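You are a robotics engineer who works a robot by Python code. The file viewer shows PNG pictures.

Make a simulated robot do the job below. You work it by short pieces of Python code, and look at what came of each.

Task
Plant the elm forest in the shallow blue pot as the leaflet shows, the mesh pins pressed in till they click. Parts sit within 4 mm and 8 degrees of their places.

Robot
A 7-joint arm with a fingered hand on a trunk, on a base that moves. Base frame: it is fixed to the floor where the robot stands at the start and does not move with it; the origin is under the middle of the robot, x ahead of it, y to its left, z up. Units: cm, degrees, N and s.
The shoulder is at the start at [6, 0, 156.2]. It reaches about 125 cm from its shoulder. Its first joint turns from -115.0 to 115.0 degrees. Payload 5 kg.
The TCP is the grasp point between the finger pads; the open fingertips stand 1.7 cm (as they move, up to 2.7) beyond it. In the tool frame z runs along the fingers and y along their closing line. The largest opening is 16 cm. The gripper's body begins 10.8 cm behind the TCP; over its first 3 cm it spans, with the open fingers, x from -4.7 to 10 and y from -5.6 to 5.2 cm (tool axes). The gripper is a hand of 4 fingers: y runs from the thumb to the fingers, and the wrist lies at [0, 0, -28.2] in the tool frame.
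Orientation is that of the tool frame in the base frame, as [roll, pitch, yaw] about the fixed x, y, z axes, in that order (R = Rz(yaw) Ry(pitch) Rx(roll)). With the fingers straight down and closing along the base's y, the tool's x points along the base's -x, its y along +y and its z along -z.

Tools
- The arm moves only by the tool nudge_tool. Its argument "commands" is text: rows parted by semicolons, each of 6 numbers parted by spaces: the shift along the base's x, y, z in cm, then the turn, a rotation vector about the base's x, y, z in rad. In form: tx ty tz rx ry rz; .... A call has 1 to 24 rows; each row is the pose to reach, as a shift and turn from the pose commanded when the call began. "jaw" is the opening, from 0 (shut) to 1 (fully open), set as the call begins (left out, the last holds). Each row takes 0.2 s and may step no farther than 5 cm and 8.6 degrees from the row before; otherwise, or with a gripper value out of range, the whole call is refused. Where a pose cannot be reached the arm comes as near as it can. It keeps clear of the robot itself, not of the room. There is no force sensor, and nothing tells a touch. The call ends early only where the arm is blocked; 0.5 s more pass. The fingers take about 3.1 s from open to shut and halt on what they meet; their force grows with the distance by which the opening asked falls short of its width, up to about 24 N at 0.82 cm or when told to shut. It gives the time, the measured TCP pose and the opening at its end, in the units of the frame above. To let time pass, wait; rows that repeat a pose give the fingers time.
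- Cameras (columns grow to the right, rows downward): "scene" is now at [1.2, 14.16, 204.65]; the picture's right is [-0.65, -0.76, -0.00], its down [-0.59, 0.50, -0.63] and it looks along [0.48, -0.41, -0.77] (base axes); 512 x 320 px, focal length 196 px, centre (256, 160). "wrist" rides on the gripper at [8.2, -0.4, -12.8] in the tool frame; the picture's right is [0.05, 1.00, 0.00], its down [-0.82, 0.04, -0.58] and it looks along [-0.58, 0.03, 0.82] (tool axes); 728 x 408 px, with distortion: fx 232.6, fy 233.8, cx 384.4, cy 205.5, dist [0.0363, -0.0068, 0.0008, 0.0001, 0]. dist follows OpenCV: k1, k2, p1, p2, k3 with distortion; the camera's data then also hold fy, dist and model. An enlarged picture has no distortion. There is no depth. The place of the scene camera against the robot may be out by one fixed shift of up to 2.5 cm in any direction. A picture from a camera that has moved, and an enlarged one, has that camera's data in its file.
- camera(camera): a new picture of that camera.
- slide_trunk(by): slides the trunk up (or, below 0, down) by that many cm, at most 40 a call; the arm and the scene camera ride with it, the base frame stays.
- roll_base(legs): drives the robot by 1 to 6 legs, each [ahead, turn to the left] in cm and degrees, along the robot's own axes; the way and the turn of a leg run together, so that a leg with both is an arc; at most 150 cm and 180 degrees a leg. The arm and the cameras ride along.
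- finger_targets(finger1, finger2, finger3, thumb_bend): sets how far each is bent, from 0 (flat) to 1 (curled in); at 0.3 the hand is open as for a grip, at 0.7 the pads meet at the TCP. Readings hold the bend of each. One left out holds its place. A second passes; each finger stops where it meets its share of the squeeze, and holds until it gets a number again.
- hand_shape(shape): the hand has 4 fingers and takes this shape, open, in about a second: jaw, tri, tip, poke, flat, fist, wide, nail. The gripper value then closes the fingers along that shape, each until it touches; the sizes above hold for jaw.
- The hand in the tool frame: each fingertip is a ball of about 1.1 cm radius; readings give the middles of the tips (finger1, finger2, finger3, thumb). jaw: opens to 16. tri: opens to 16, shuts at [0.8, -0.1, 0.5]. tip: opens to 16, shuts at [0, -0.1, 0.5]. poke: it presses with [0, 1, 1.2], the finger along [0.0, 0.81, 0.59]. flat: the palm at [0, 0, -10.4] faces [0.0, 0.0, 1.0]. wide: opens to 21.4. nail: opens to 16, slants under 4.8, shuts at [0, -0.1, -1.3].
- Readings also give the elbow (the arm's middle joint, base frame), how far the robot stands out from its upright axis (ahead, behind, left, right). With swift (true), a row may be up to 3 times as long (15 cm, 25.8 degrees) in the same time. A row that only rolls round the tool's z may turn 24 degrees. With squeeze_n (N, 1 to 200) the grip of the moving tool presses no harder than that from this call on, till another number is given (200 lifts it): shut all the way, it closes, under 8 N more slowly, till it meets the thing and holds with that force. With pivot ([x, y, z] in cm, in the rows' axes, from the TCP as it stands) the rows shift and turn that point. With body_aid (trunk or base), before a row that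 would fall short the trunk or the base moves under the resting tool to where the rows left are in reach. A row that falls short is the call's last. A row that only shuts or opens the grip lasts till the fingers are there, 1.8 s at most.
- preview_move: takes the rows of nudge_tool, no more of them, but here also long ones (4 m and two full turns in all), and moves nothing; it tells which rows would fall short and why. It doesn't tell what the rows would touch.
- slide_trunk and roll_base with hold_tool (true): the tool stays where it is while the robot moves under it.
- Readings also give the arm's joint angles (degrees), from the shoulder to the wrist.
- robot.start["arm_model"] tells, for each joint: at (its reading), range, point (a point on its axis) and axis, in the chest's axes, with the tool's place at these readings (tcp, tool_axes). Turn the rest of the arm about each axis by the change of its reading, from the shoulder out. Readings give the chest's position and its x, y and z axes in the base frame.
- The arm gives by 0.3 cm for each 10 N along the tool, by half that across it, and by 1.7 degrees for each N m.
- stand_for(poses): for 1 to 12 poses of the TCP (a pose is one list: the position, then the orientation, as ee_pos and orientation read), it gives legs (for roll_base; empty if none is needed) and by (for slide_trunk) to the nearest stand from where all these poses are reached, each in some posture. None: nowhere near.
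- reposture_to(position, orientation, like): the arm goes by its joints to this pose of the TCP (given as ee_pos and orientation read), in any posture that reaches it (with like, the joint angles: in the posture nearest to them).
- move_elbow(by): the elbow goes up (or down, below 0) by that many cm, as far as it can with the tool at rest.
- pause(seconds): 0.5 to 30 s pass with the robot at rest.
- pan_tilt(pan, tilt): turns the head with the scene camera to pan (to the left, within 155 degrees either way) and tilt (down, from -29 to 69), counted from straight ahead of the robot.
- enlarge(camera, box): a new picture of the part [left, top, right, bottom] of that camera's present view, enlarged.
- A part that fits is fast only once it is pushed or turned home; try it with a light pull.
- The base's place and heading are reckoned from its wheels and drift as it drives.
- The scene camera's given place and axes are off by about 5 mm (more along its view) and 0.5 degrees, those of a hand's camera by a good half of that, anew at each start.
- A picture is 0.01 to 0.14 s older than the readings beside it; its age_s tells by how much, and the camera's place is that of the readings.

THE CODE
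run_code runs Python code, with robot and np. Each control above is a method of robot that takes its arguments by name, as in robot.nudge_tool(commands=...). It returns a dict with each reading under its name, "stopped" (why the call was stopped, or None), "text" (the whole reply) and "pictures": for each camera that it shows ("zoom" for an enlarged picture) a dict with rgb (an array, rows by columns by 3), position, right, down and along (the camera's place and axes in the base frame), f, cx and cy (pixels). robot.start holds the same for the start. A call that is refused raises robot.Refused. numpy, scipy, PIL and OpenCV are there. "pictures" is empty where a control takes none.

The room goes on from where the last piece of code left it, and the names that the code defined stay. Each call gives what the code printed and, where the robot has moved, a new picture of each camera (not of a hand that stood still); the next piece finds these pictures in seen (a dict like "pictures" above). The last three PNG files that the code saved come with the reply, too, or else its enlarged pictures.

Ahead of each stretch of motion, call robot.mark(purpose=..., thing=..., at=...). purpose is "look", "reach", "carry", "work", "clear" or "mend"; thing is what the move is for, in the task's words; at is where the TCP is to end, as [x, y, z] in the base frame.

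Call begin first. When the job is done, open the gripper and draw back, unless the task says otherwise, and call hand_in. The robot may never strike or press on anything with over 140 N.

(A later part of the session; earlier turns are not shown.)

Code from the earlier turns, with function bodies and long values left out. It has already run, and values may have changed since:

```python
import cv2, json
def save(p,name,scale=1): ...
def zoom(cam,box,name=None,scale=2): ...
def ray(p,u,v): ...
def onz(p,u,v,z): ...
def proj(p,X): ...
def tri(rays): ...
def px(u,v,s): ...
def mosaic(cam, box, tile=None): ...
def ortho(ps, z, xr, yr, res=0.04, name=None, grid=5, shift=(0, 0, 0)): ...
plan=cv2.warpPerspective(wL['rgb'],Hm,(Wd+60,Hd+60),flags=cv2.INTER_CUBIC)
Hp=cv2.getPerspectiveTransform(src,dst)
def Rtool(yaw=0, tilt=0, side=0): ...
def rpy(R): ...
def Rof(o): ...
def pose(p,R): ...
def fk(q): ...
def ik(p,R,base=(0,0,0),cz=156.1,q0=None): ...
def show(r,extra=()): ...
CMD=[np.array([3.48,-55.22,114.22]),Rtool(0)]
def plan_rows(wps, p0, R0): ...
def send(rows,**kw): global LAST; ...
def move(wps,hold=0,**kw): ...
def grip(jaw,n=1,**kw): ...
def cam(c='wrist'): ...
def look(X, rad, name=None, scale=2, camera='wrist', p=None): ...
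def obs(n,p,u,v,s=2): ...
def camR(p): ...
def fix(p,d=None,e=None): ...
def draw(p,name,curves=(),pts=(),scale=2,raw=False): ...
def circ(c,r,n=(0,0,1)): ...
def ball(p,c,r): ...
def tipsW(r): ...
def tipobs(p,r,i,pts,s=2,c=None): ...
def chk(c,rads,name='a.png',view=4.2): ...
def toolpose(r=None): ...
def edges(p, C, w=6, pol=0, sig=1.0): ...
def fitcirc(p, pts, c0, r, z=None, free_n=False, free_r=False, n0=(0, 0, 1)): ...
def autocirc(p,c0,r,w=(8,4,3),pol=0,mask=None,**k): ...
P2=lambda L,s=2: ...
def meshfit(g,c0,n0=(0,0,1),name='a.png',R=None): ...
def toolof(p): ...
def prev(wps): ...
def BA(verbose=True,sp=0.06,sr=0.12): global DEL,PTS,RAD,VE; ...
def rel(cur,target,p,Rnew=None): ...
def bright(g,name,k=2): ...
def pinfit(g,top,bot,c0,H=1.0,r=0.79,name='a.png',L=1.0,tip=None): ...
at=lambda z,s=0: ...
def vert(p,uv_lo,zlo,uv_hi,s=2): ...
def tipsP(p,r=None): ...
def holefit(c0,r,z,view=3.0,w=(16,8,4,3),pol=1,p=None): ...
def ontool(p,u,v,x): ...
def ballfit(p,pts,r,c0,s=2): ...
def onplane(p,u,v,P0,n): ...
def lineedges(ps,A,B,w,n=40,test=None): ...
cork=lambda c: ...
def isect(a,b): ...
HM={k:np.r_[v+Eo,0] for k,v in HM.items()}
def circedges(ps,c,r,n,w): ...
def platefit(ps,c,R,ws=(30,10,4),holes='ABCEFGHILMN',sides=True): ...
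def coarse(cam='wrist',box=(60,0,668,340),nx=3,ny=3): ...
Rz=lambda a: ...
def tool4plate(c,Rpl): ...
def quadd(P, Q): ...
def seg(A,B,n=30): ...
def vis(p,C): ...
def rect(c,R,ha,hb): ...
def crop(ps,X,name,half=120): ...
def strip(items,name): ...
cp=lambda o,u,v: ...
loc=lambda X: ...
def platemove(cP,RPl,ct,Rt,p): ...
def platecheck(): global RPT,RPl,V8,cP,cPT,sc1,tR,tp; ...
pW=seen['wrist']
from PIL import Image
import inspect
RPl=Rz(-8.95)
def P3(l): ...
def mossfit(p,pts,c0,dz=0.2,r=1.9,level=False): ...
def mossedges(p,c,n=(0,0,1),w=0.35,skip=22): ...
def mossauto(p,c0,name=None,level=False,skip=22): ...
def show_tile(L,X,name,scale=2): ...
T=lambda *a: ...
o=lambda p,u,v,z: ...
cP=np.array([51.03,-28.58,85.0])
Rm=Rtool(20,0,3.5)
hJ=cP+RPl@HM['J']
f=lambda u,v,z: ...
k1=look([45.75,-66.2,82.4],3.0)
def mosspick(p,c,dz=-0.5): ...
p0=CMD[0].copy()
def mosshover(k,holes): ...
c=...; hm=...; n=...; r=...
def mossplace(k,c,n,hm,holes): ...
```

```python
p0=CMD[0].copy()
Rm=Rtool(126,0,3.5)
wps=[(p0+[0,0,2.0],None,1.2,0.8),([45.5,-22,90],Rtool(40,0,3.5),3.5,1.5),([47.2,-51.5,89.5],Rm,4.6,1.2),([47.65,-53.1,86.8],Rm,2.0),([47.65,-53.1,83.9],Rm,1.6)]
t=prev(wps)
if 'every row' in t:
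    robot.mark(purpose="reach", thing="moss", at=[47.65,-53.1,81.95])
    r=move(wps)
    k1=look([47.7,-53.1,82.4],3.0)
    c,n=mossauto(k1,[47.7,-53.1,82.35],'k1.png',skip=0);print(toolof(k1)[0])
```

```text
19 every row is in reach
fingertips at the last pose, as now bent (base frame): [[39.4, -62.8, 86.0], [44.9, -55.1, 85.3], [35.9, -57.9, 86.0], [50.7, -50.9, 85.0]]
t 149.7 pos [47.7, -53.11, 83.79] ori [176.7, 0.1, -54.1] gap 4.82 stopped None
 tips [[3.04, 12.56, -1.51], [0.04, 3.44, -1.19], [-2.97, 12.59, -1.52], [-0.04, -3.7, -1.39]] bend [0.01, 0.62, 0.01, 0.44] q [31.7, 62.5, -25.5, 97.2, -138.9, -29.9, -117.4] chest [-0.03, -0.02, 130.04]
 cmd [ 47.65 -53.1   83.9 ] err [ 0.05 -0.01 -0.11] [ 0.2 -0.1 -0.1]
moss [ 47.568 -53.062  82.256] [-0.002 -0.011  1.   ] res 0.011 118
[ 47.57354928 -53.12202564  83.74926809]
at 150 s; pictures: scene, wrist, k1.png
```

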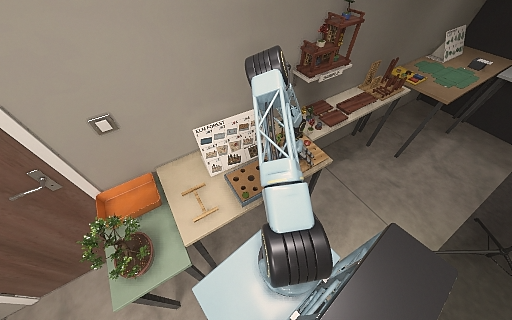

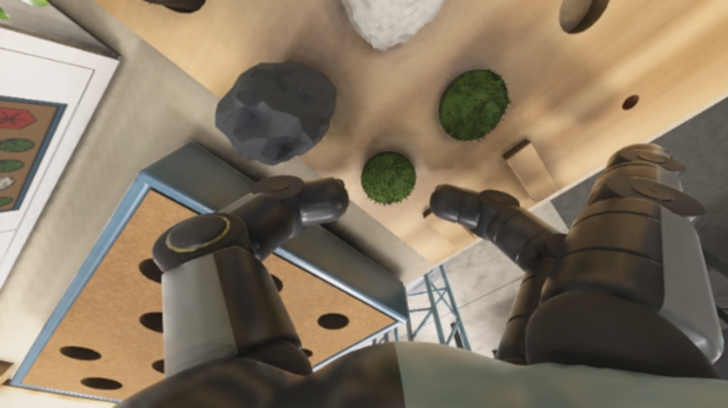

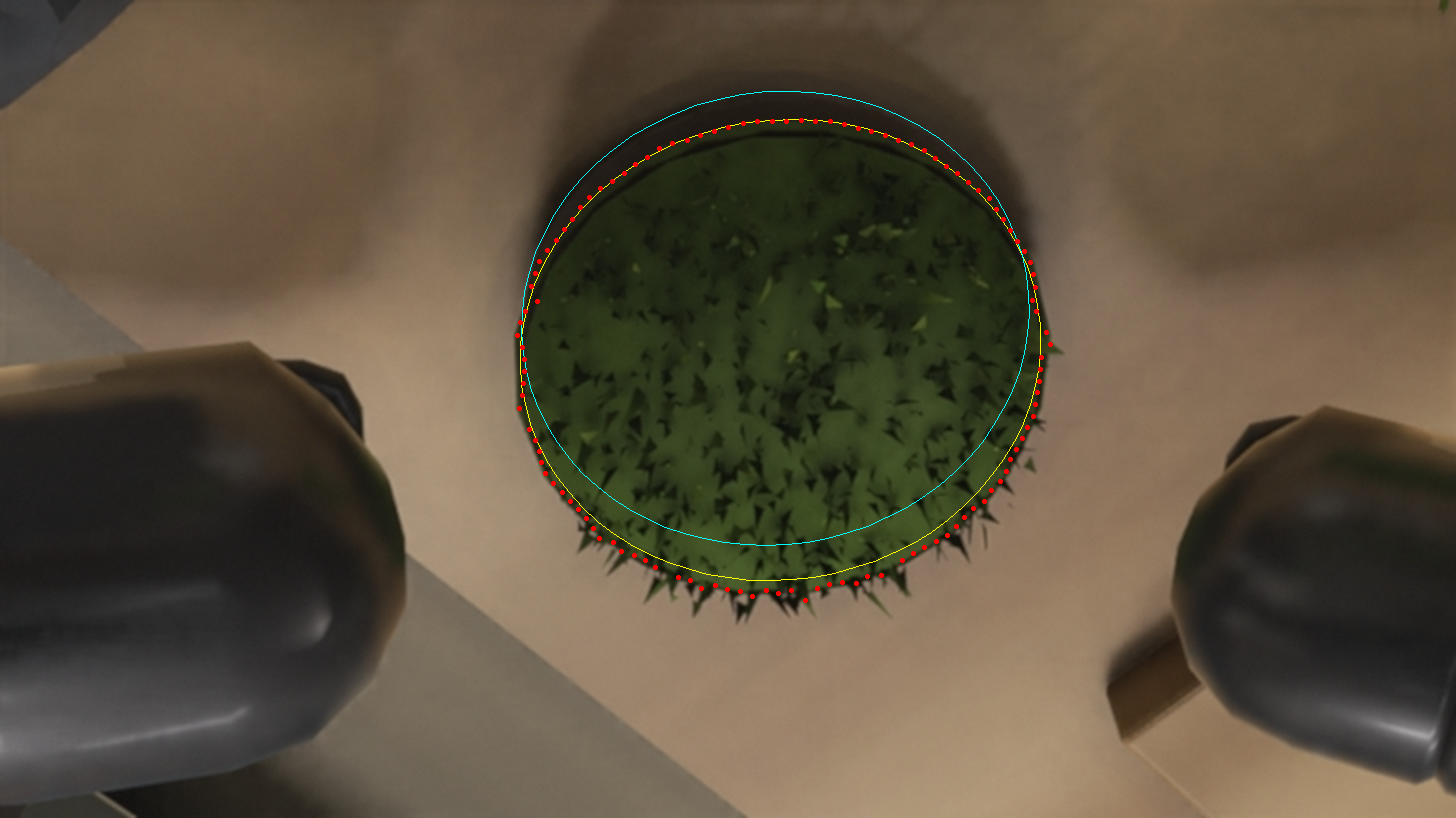

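```python
K2=[zoom('wrist',[190,45,360,175]),zoom('wrist',[320,0,470,85]),seen['wrist']]
r=mosspick(k1,c)
k3=look(c,3.0);c_,n_=mossauto(k3,c);print(c_-toolof(k3)[0])
hM=cP+RPl@HM['M'];print(hM)
if 2.3<r['finger_gap']<3.3 and (c_-toolof(k3)[0])[2]>0.15:
    robot.mark(purpose="carry", thing="moss", at=[float(hM[0]),float(hM[1]),85.4])
    p0=CMD[0].copy()
    r=move([(p0+[0,0,1.7],None,0.8),(p0+[0,0,4.5],None,2.8)])
    if 2.3<r['finger_gap']<3.3:
        r=move([(p0+[-0.5,2,7.0],None,3.0,1.2),(hM+[0.5,-3.5,4.0],None,4.5,1.5),(hM+[0,0,2.2]+Rm@[0.1,0.2,0],None,1.8)])
        k2,c,n,hm=mosshover('M','BDEGHIKLN')
```

```text
t 150.9 pos [47.51, -53.21, 81.81] ori [176.7, 0.1, -54.1] gap 4.82 stopped None
 tips [[3.04, 12.56, -1.51], [0.04, 3.44, -1.19], [-2.97, 12.59, -1.52], [-0.04, -3.7, -1.39]] bend [0.01, 0.62, 0.01, 0.44] q [32.4, 64.3, -24.6, 96.4, -138.1, -28.8, -118.0] chest [-0.02, -0.02, 130.05]
 cmd [ 47.52 -53.13  81.92] err [-0.01 -0.08 -0.11] [ 0.2 -0.1 -0.1]
t 152.2 pos [47.44, -53.12, 82.0] ori [176.7, 0.0, -54.1] gap 3.09 stopped None
 tips [[2.97, 12.0, -1.13], [0.0, 2.46, -1.13], [-3.05, 11.98, -1.06], [0.01, -3.01, -1.35]] bend [0.05, 0.69, 0.06, 0.51] q [32.4, 64.3, -24.6, 96.4, -138.1, -28.8, -118.0] chest [-0.04, -0.01, 130.06]
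 cmd [ 47.52 -53.13  81.92] err [-0.08  0.01  0.08] [ 0.12 -0.16 -0.1 ]
moss [ 47.683 -53.053  82.431] [ 0.003 -0.002  1.   ] res 0.011 88
[0.2105029  0.07904011 0.48215441]
[ 42.85237898 -32.82101267  85.        ]
t 153.5 pos [47.51, -53.14, 86.35] ori [176.7, 0.0, -54.0] gap 2.83 stopped None
 tips [[3.09, 10.05, 0.26], [0.02, 2.36, -1.09], [-3.04, 10.07, 0.14], [0.0, -2.89, -1.38]] bend [0.22, 0.68, 0.22, 0.52] q [30.9, 60.2, -26.9, 98.5, -139.2, -31.2, -117.5] chest [-0.01, -0.03, 130.05]
 cmd [ 47.52 -53.13  86.42] err [-0.01 -0.01 -0.07] [ 0.12 -0.16  0.  ]
t 155.4 pos [42.71, -32.92, 87.18] ori [176.6, -0.1, -54.0] gap 2.82 stopped None
 tips [[3.09, 10.05, 0.26], [0.02, 2.36, -1.09], [-2.98, 10.2, 0.17], [0.0, -2.89, -1.38]] bend [0.22, 0.68, 0.22, 0.52] q [26.0, 49.3, -15.6, 125.3, -131.2, -11.3, -120.7] chest [-0.03, 0.0, 130.04]
 cmd [ 42.75 -33.02  87.21] err [-0.04  0.1  -0.03] [-0.02 -0.14  0.  ]
moss [ 42.978 -32.881  87.41 ] [0.002 0.006 1.   ] res 0.009 76
plate [ 51.139 -28.576  85.051] rpy [ 0.22  0.07 -8.9 ] n 241 med 0.008 inl 1.0
tcp [ 42.77 -32.94  87.09] hole [ 42.965 -32.824  85.039] tip [ 42.973 -32.892  85.51 ] d [-0.009  0.069 -0.471]
at 155 s; pictures: scene, wrist, k2.png
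```

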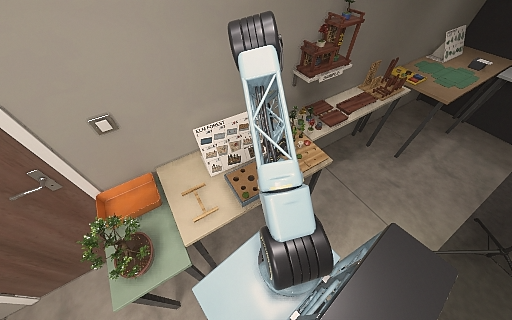

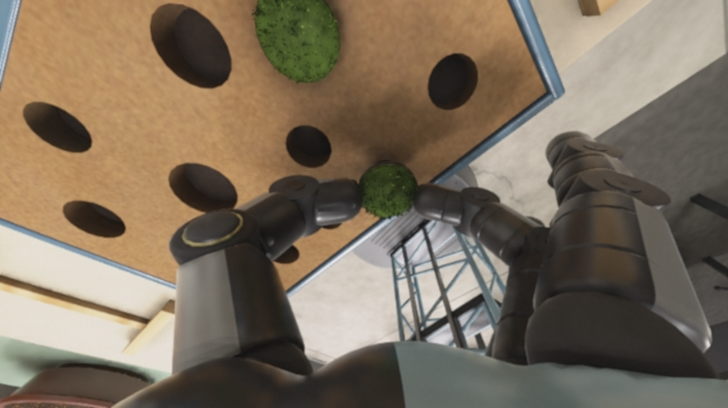

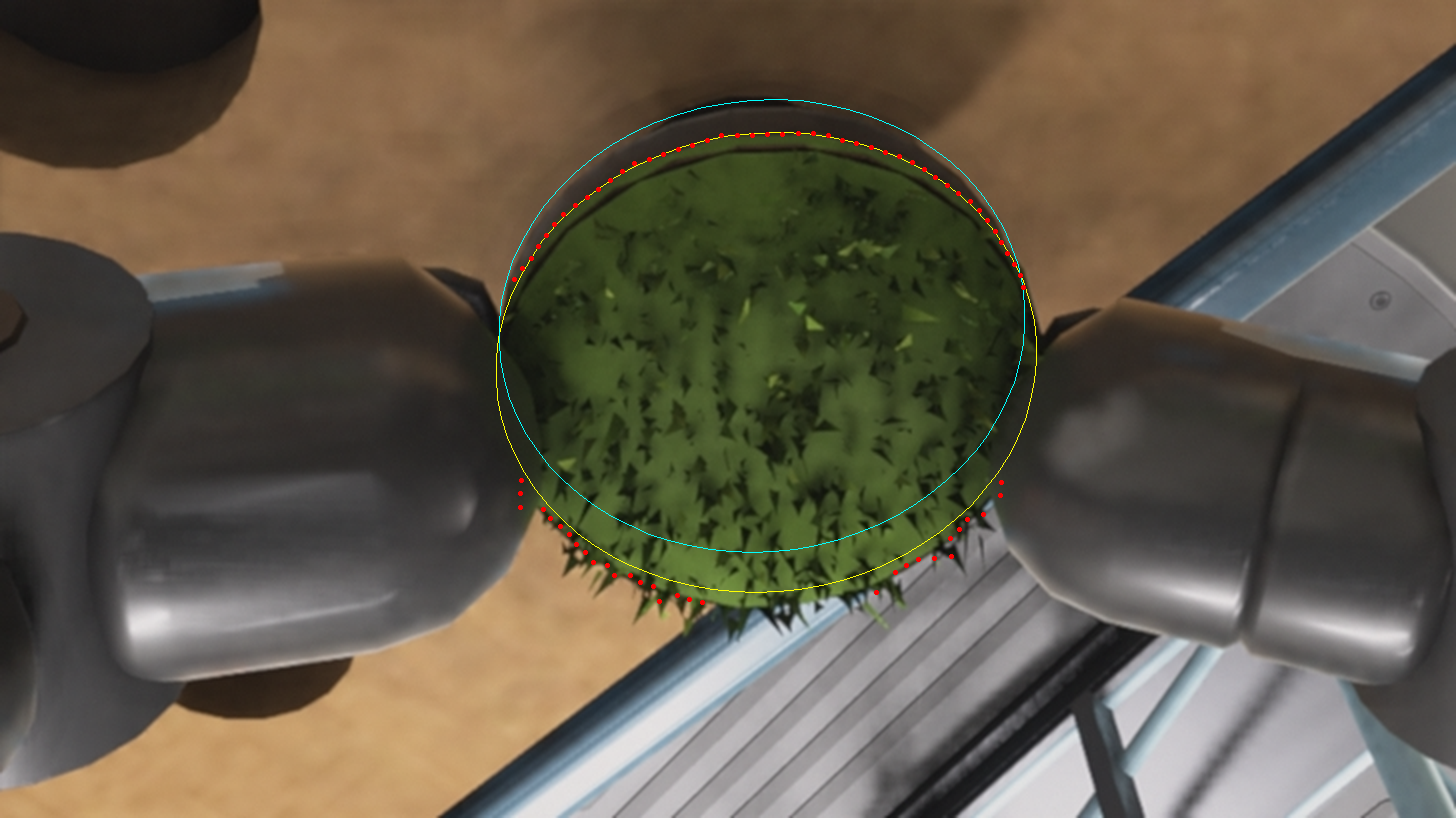

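```python
mossplace('M',c,n,hm,'BDEGHIKLN')
```

```text
t 156.6 pos [42.62, -32.87, 85.52] ori [176.6, 0.0, -54.0] gap 2.82 stopped None
 tips [[3.09, 10.05, 0.26], [0.02, 2.36, -1.09], [-2.98, 10.2, 0.17], [0.0, -2.89, -1.38]] bend [0.22, 0.68, 0.22, 0.52] q [27.8, 50.9, -13.7, 124.6, -130.5, -9.7, -121.6] chest [-0.04, 0.0, 130.04]
 cmd [ 42.74 -32.96  85.54] err [-0.12  0.09 -0.02] [ 0.06 -0.08 -0.  ]
t 158.1 pos [42.61, -32.87, 85.52] ori [176.6, 0.0, -54.0] gap 4.87 stopped None
 tips [[2.95, 12.5, -1.49], [-0.02, 3.54, -1.1], [-2.96, 12.4, -1.41], [0.02, -3.5, -1.47]] bend [0.01, 0.62, 0.03, 0.45] q [27.8, 50.9, -13.6, 124.7, -130.5, -9.7, -121.6] chest [-0.03, -0.01, 130.04]
 cmd [ 42.74 -32.96  85.54] err [-0.13  0.09 -0.02] [ 0.06 -0.08 -0.  ]
moss [ 42.738 -32.84   85.681] [ 0.001 -0.007  1.   ] res 0.01 92
plate [ 50.94  -28.558  84.987] rpy [ 0.19  0.11 -8.98] n 210 med 0.01 inl 1.0
seat [-0.02 -0.05  0.7 ]
at 158 s; pictures: scene, wrist, k4.png
```

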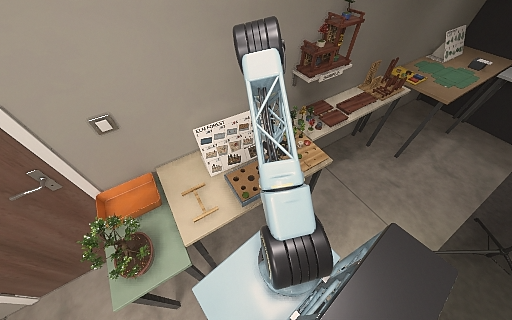

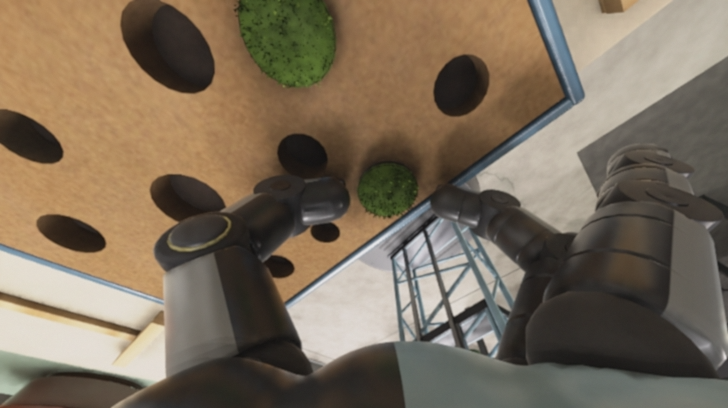

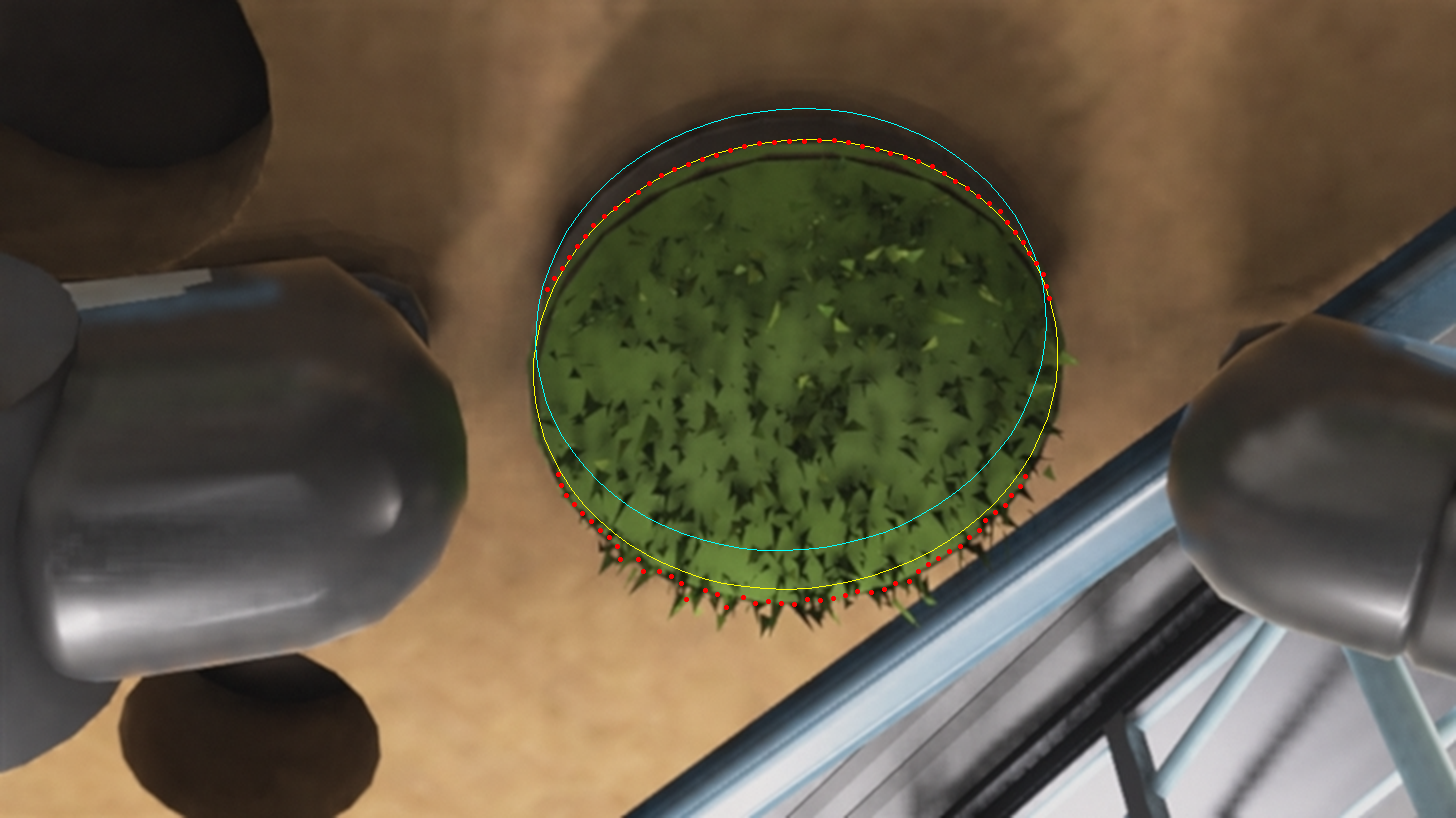

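```python
p0=CMD[0].copy()
Rm=Rtool(160,0,3.5)
wps=[(p0+[0,0,2.0],None,1.2,0.8),([43.8,-40,89.5],Rtool(135,0,3.5),3.5,1.5),([45.9,-57.5,88.5],Rm,4.6,1.3),([46.65,-59.65,86],Rm,2.0),([46.65,-59.65,83.9],Rm,1.6)]
t=prev(wps)
if 'every row' in t:
    robot.mark(purpose="reach", thing="moss", at=[46.65,-59.65,81.95])
    r=move(wps)
    k1=look([46.65,-59.65,82.4],3.0)
    c,n=mossauto(k1,[46.65,-59.65,82.35],'k1.png',skip=0);print(toolof(k1)[0])
```

```text
11 every row is in reach
fingertips at the last pose, as now bent (base frame): [[45.2, -72.3, 86.1], [45.4, -62.9, 85.2], [39.6, -70.2, 86.0], [47.9, -56.2, 85.1]]
t 160.8 pos [46.57, -59.85, 83.93] ori [176.7, 0.0, -20.0] gap 4.87 stopped None
 tips [[2.95, 12.5, -1.49], [-0.02, 3.54, -1.1], [-3.05, 12.43, -1.49], [0.03, -3.71, -1.32]] bend [0.01, 0.62, 0.02, 0.45] q [40.4, 63.4, -20.5, 90.8, -147.6, -29.6, -148.4] chest [0.02, -0.04, 130.3]
 cmd [ 46.65 -59.65  83.9 ] err [-0.08 -0.2   0.03] [ 0.19 -0.07  0.  ]
moss [ 46.517 -59.698  82.357] [-0.008  0.003  1.   ] res 0.01 120
[ 46.40359093 -59.80394754  83.89289737]
at 161 s; pictures: scene, wrist, k1.png
```

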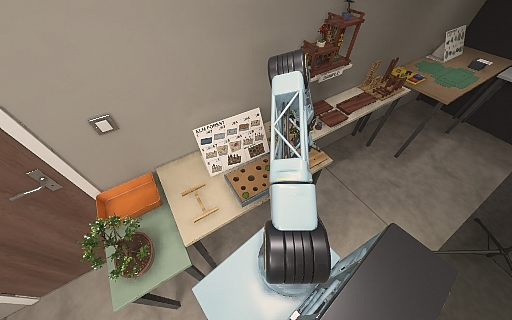

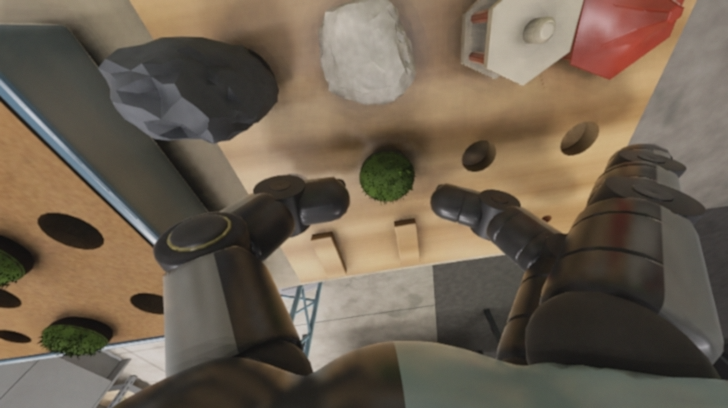

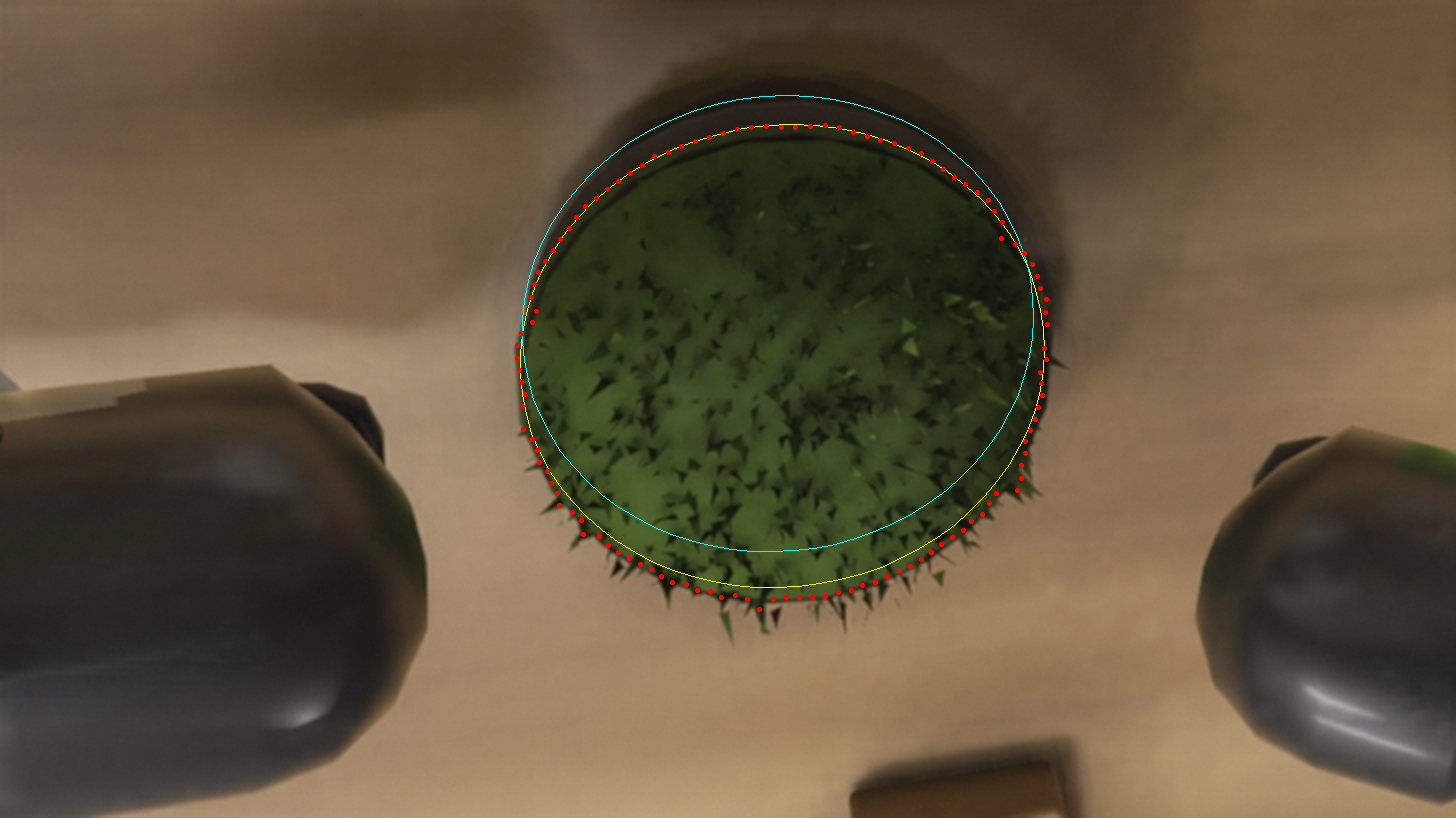

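```python
K3=[zoom('wrist',[85,25,295,150]),zoom('wrist',[270,0,470,112]),zoom('wrist',[445,0,700,130]),seen['wrist']]
r=mosspick(k1,c)
k3=look(c,3.0);c_,n_=mossauto(k3,c);print(c_-toolof(k3)[0])
hL=cP+RPl@HM['L'];print(hL)
if 2.3<r['finger_gap']<3.3 and (c_-toolof(k3)[0])[2]>0.15:
    robot.mark(purpose="carry", thing="moss", at=[float(hL[0]),float(hL[1]),85.4])
    p0=CMD[0].copy()
    r=move([(p0+[0,0,1.7],None,0.8),(p0+[-0.2,0.3,6.0],None,2.3)])
    K4=[zoom('wrist',[180,10,340,130]),zoom('wrist',[300,0,450,90]),zoom('wrist',[420,0,600,110]),robot.camera(camera='wrist')['pictures']['wrist']]
    if 2.3<r['finger_gap']<3.3:
        r=move([(p0+[-1.2,6,8.0],None,3.5,1.2),(hL+[0,-4,4.5],None,4.8,1.5),(hL+[0,0,2.2]+Rm@[0.1,0.2,0],None,1.8)])
        k2,c,n,hm=mosshover('L','DEHIKN')
```

```text
t 161.8 pos [46.74, -59.73, 81.97] ori [176.6, -0.1, -19.9] gap 4.87 stopped None
 tips [[2.95, 12.5, -1.49], [-0.02, 3.54, -1.1], [-3.05, 12.43, -1.49], [0.03, -3.71, -1.32]] bend [0.01, 0.62, 0.02, 0.45] q [40.7, 65.3, -19.9, 89.8, -147.0, -28.5, -148.5] chest [0.02, -0.05, 130.3]
 cmd [ 46.71 -59.69  81.87] err [ 0.03 -0.04  0.1 ] [ 0.06 -0.13  0.1 ]
t 163.3 pos [46.68, -59.73, 82.03] ori [176.6, -0.2, -19.9] gap 3.09 stopped None
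 tips [[2.99, 11.57, -0.76], [-0.01, 2.34, -1.32], [-3.02, 11.61, -0.77], [-0.05, -2.92, -1.47]] bend [0.1, 0.69, 0.09, 0.51] q [40.7, 65.2, -19.9, 89.9, -147.0, -28.5, -148.5] chest [0.02, -0.05, 130.3]
 cmd [ 46.71 -59.69  81.87] err [-0.03 -0.04  0.16] [ 0.03 -0.22  0.1 ]
moss [ 46.704 -59.606  82.356] [-0.    -0.005  1.   ] res 0.009 90
[0.01587325 0.21908057 0.45727998]
[ 43.98865925 -26.94720246  85.        ]
t 164.8 pos [46.49, -59.41, 87.69] ori [176.6, -0.2, -19.9] gap 2.86 stopped None
 tips [[3.0, 10.15, 0.24], [0.02, 2.42, -1.16], [-3.07, 10.08, 0.18], [0.0, -2.84, -1.42]] bend [0.22, 0.69, 0.22, 0.52] q [39.1, 59.7, -22.0, 93.1, -147.9, -31.2, -148.3] chest [0.05, -0.08, 130.29]
 cmd [ 46.51 -59.39  87.87] err [-0.02 -0.02 -0.18] [ 0.03 -0.22  0.1 ]
t 167.0 pos [43.9, -27.13, 87.29] ori [176.5, -0.1, -20.0] gap 2.85 stopped None
 tips [[3.0, 10.15, 0.24], [0.02, 2.42, -1.16], [-3.07, 10.08, 0.18], [0.0, -2.84, -1.42]] bend [0.22, 0.69, 0.22, 0.52] q [26.6, 47.3, -7.5, 130.0, -136.3, -3.0, -145.4] chest [0.02, -0.04, 130.3]
 cmd [ 44.01 -27.17  87.21] err [-0.11  0.04  0.08] [-0.03 -0.09  0.  ]
moss [ 43.956 -27.066  87.664] [-0.001 -0.017  1.   ] res 0.008 76
plate [ 50.959 -28.643  84.943] rpy [ 0.07  0.29 -8.94] n 217 med 0.014 inl 1.0
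tcp [ 43.83 -27.29  87.21] hole [ 43.917 -27.011  84.98 ] tip [ 43.958 -27.034  85.764] d [-0.041  0.022 -0.784]
at 167 s; pictures: scene, wrist, k2.png
```

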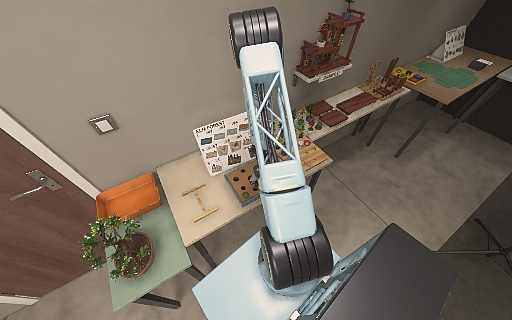

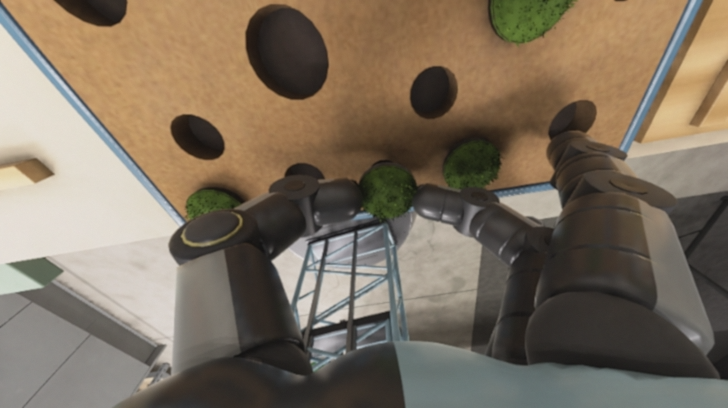

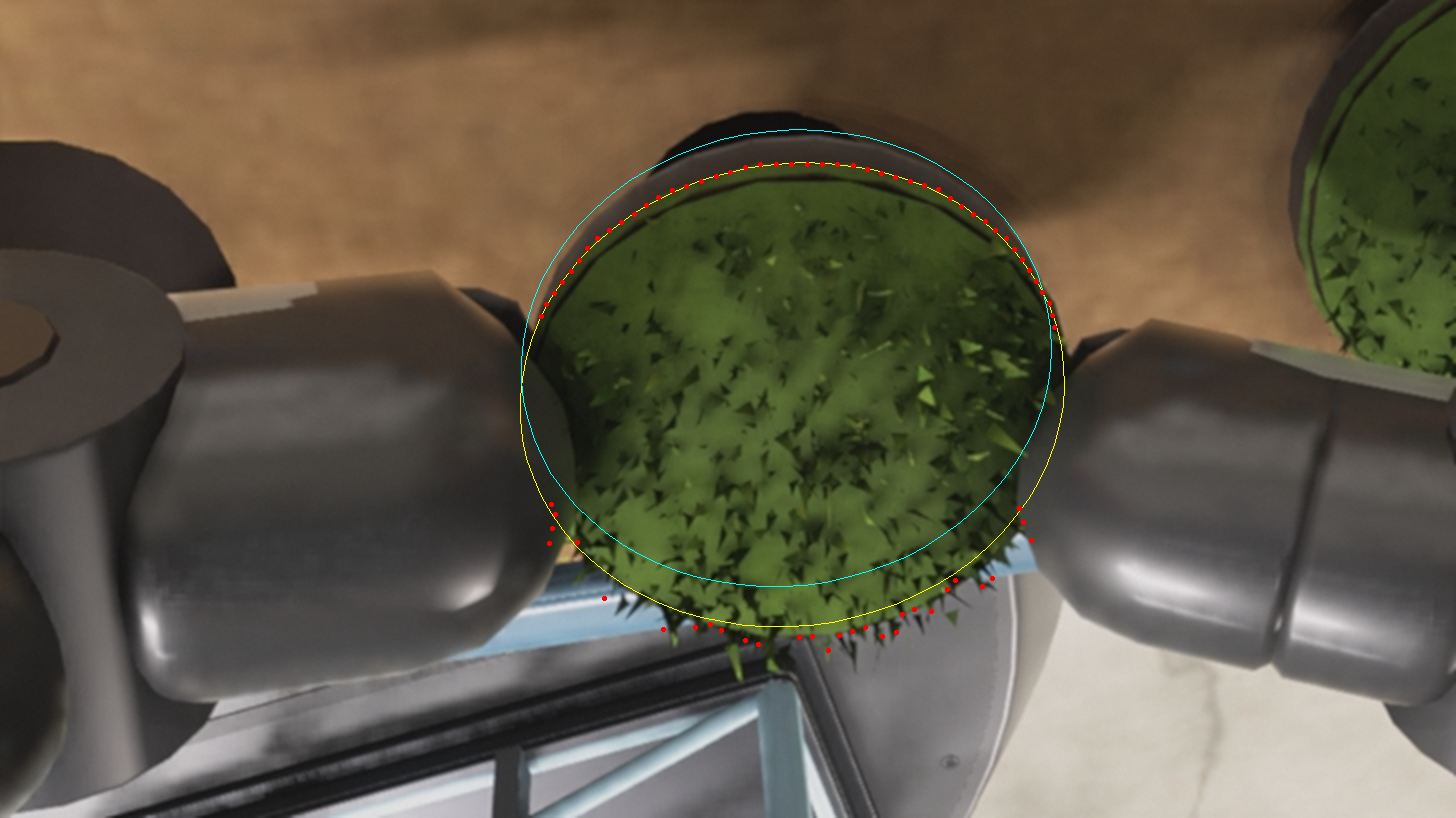

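```python
mossplace('L',c,n,hm+[0,0,0.1],'DEHIK')
```

```text
t 168.1 pos [43.99, -27.2, 85.46] ori [176.4, -0.2, -19.9] gap 2.85 stopped None
 tips [[3.0, 10.15, 0.24], [0.02, 2.42, -1.16], [-3.07, 10.08, 0.18], [0.0, -2.84, -1.42]] bend [0.22, 0.69, 0.22, 0.52] q [28.7, 49.5, -5.2, 129.2, -136.3, -0.8, -145.7] chest [0.02, -0.02, 130.3]
 cmd [ 43.97 -27.13  85.33] err [ 0.02 -0.07  0.13] [-0.16 -0.15  0.1 ]
t 169.8 pos [43.99, -27.16, 85.45] ori [176.5, 0.1, -20.0] gap 4.86 stopped None
 tips [[2.94, 12.39, -1.44], [0.02, 3.52, -1.12], [-2.99, 12.25, -1.24], [-0.02, -3.64, -1.34]] bend [0.02, 0.62, 0.03, 0.45] q [28.7, 49.5, -5.2, 129.2, -136.3, -0.8, -145.7] chest [0.03, -0.03, 130.29]
 cmd [ 43.97 -27.13  85.33] err [ 0.02 -0.03  0.12] [0.03 0.09 0.  ]
moss [ 43.881 -27.002  85.715] [-0.011  0.008  1.   ] res 0.011 89
plate [ 50.924 -28.537  84.952] rpy [ 0.03 -0.02 -8.96] n 180 med 0.009 inl 0.99
seat [-0.   -0.1   0.77]
at 170 s; pictures: scene, wrist, k4.png
```

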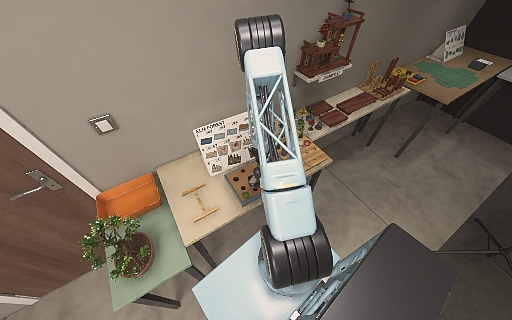

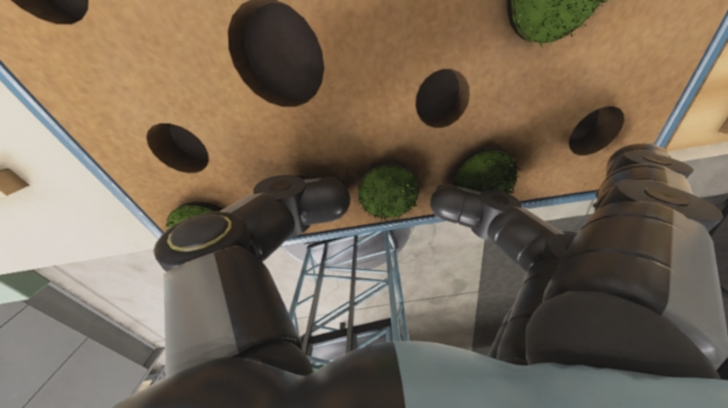

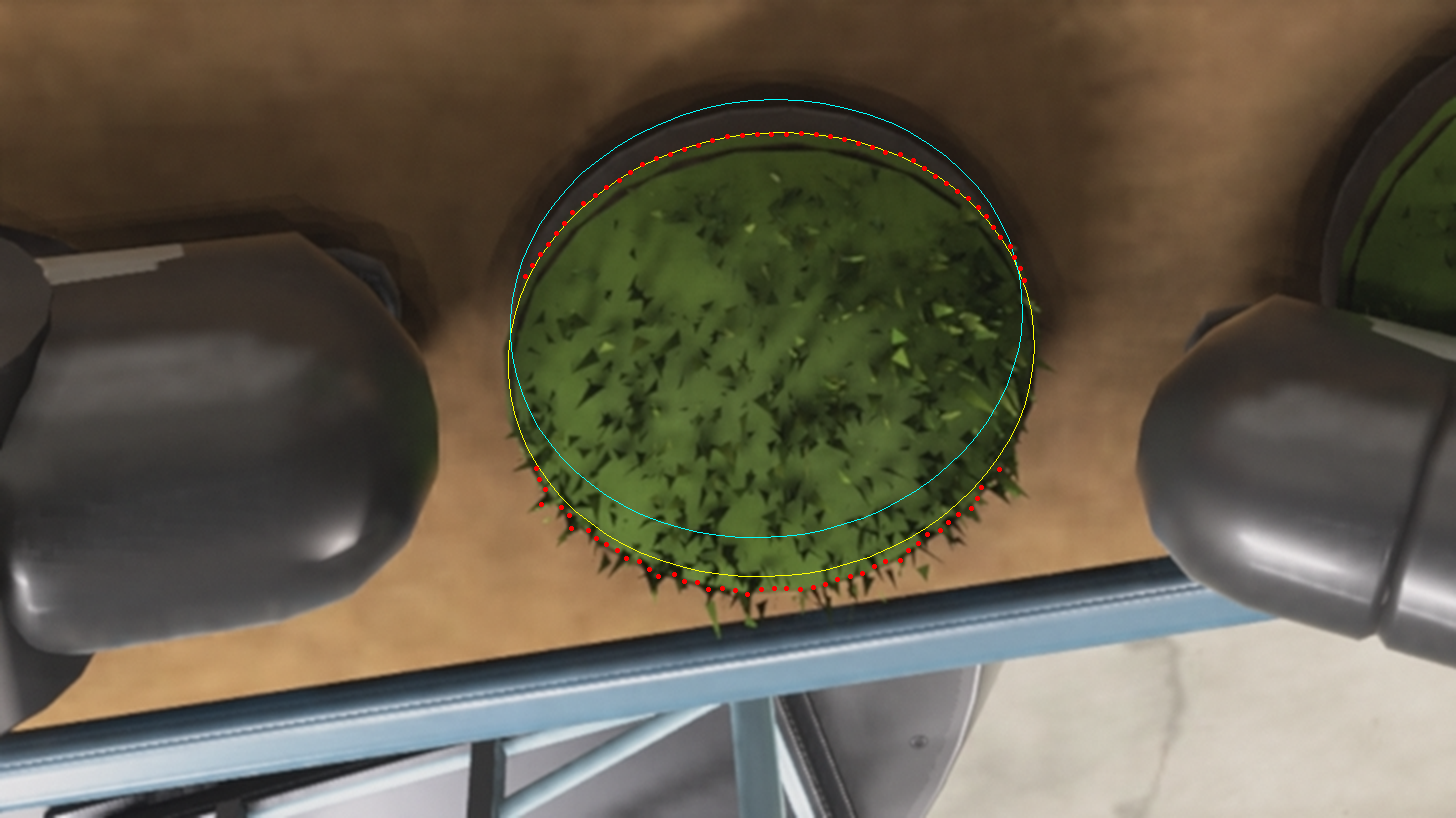

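```python
def orthoT(ps,z,cen,half,res=0.015,raw=False):
    # pot-aligned ortho: up = +a, right = -b
    n=int(2*half/res);g=(np.arange(n)-n/2+0.5)*res
    A,B=np.meshgrid(-g,-g,indexing='ij')
    P=np.r_[cen[:2],z]+A[...,None]*RPl[:,0]+B[...,None]*RPl[:,1]
    out=np.zeros((n,n,3),np.uint8);best=np.full((n,n),-1.)
    for p in (ps if isinstance(ps,list) else [ps]):
        q=p if raw else fix(p);uv=proj(q,P).astype(np.float32);H,W=p['rgb'].shape[:2]
        m=np.minimum(np.minimum(uv[...,0],W-1-uv[...,0]),np.minimum(uv[...,1],H-1-uv[...,1]))
        im=cv2.remap(p['rgb'],uv[...,0],uv[...,1],cv2.INTER_CUBIC);s=(m>best)&(m>=0);out[s]=im[s];best[s]=m[s]
    return out
# leaflet plan from the sharp picture v8a / wL
print(plan.shape, Hp if 'Hp' in globals() else None)
a=orthoT(K4[1],84.2,[53.3,-60.9],3.5);b=orthoT(K3[1],84.2,[53.3,-60.9],3.5)
pl_=cv2.resize(plan[540-105:540+105,329-105:329+105].astype(np.uint8),a.shape[:2],interpolation=cv2.INTER_CUBIC)
Image.fromarray(np.hstack([a,b,pl_])).save('a.png')
Image.fromarray(np.vstack([np.hstack([K4[0]['rgb'],K3[0]['rgb']]),np.hstack([K2[0]['rgb'],K4[2]['rgb']])])).save('b.png')
print(K4[1]['position'],K3[1]['position'],K2[0]['position'])
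```

```text
(672, 1032, 3) [[-2.22237709e+00 -3.65417625e+00  1.65256428e+03]
 [ 3.54820216e+00 -1.52535096e+00 -3.27696154e+02]
 [-5.13147062e-05  6.86370792e-04  1.00000000e+00]]
[ 54.5  -61.05 100.51] [ 54.55 -61.44  96.67] [ 53.42 -59.04  96.52]
at 170 s; pictures: a.png, b.png
```

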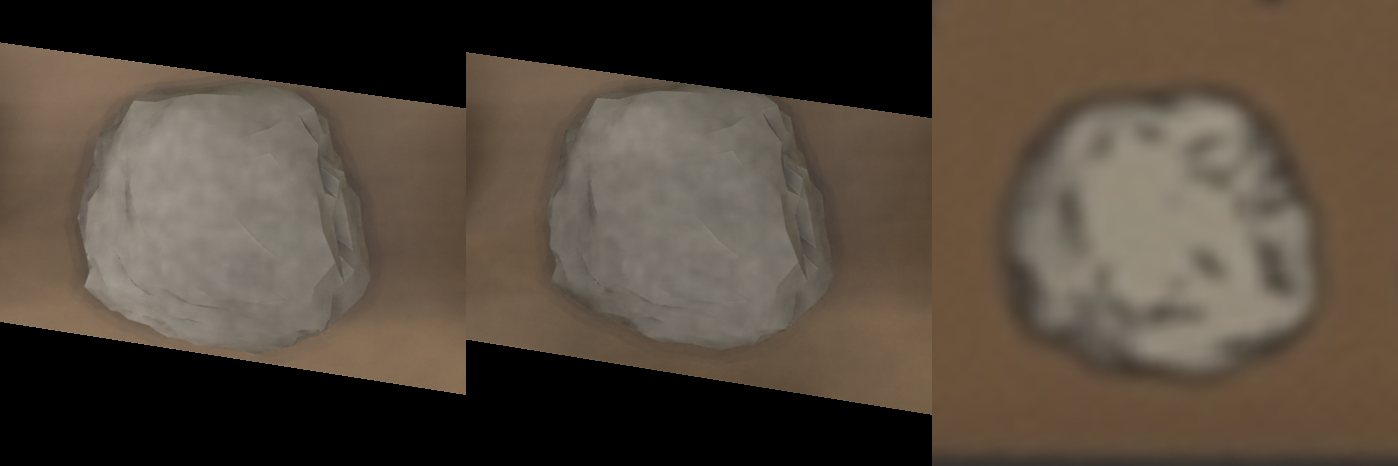

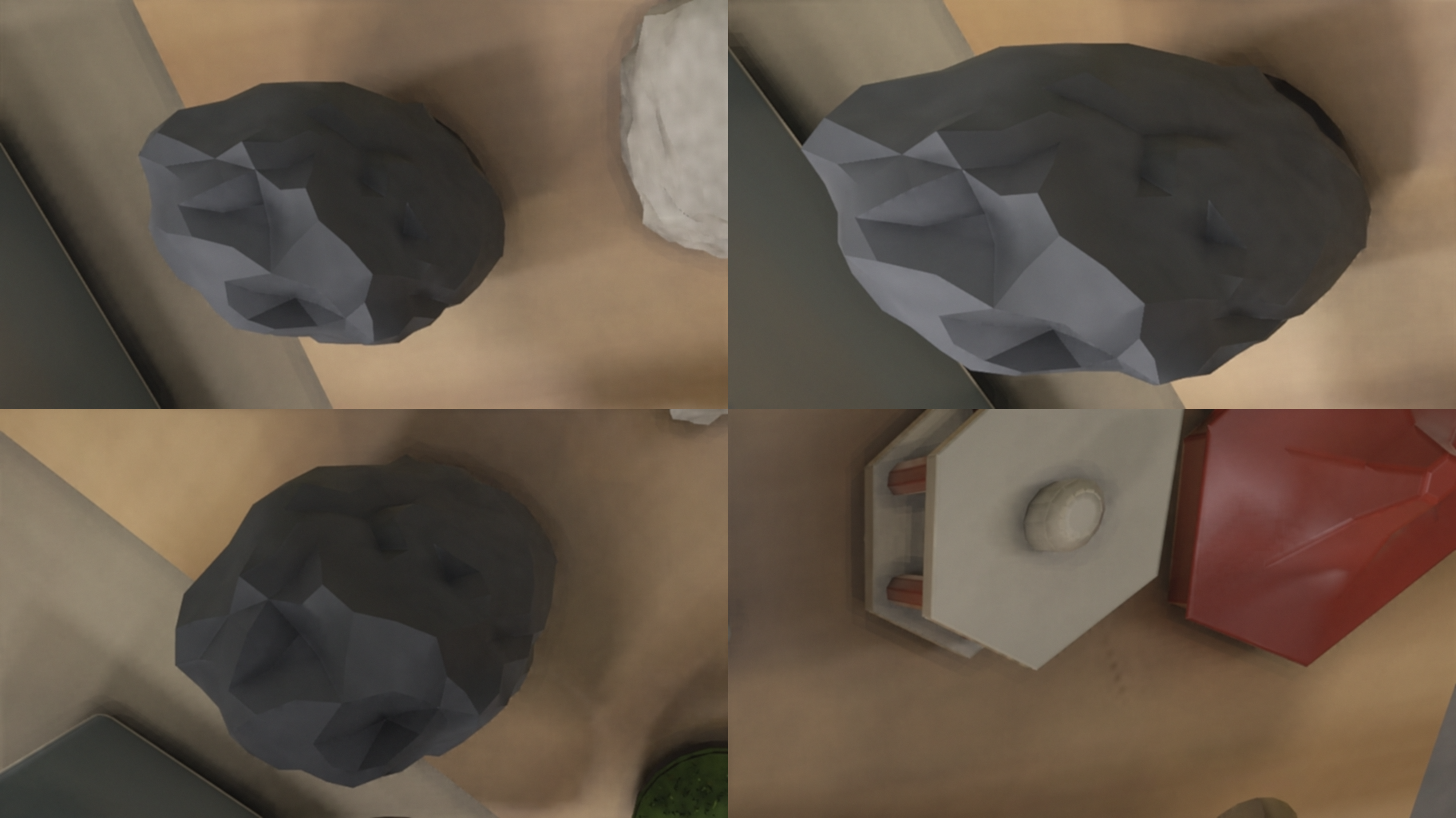

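```python
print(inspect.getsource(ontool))
cur=seen['wrist']
for xx in (1.2,1.5):
    print(xx,'tip-shape thumb DIP',ontool(pW,*px(490,362,2),xx).round(2),'PIP',ontool(pW,*px(405,468,2),xx+0.2).round(2))
    print(xx,'nail thumb DIP',ontool(cur,279,184,xx).round(2),'PIP',ontool(cur,199,232,xx+0.2).round(2))
    print(xx,'nail f2 DIP',ontool(cur,497,198,xx-0.1).round(2), 'idle DIP',ontool(cur,660,161,xx+2.9).round(2),'idle PIP',ontool(cur,672,196,xx+3).round(2))
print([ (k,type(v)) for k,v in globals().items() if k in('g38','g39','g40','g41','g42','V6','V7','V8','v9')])
for nm in ('g38','g39','g40'):
    p=globals()[nm];print(nm,p['f'],toolof(p)[0])
s5=look(CMD[0]+[0,0,6],11,'s5.png',camera='scene',scale=3)
```

```text
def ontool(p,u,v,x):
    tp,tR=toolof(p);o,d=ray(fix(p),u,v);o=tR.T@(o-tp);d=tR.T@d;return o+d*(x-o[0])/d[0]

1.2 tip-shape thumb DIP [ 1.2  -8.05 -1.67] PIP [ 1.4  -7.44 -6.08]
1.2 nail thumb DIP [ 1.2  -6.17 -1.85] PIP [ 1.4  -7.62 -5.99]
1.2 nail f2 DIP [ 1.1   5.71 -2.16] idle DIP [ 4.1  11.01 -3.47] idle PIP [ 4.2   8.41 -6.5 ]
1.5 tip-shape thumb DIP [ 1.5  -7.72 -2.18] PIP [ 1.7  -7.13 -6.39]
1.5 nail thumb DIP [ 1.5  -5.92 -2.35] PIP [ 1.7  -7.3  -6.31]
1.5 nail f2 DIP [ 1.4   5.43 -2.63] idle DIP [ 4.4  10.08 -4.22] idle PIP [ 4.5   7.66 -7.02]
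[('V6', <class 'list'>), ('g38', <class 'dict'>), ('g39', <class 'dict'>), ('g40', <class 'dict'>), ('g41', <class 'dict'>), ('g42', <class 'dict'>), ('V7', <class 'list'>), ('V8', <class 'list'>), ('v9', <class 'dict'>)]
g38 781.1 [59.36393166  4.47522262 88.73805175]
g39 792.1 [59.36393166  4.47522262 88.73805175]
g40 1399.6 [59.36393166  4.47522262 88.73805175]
at 170 s; pictures: s5.png
```

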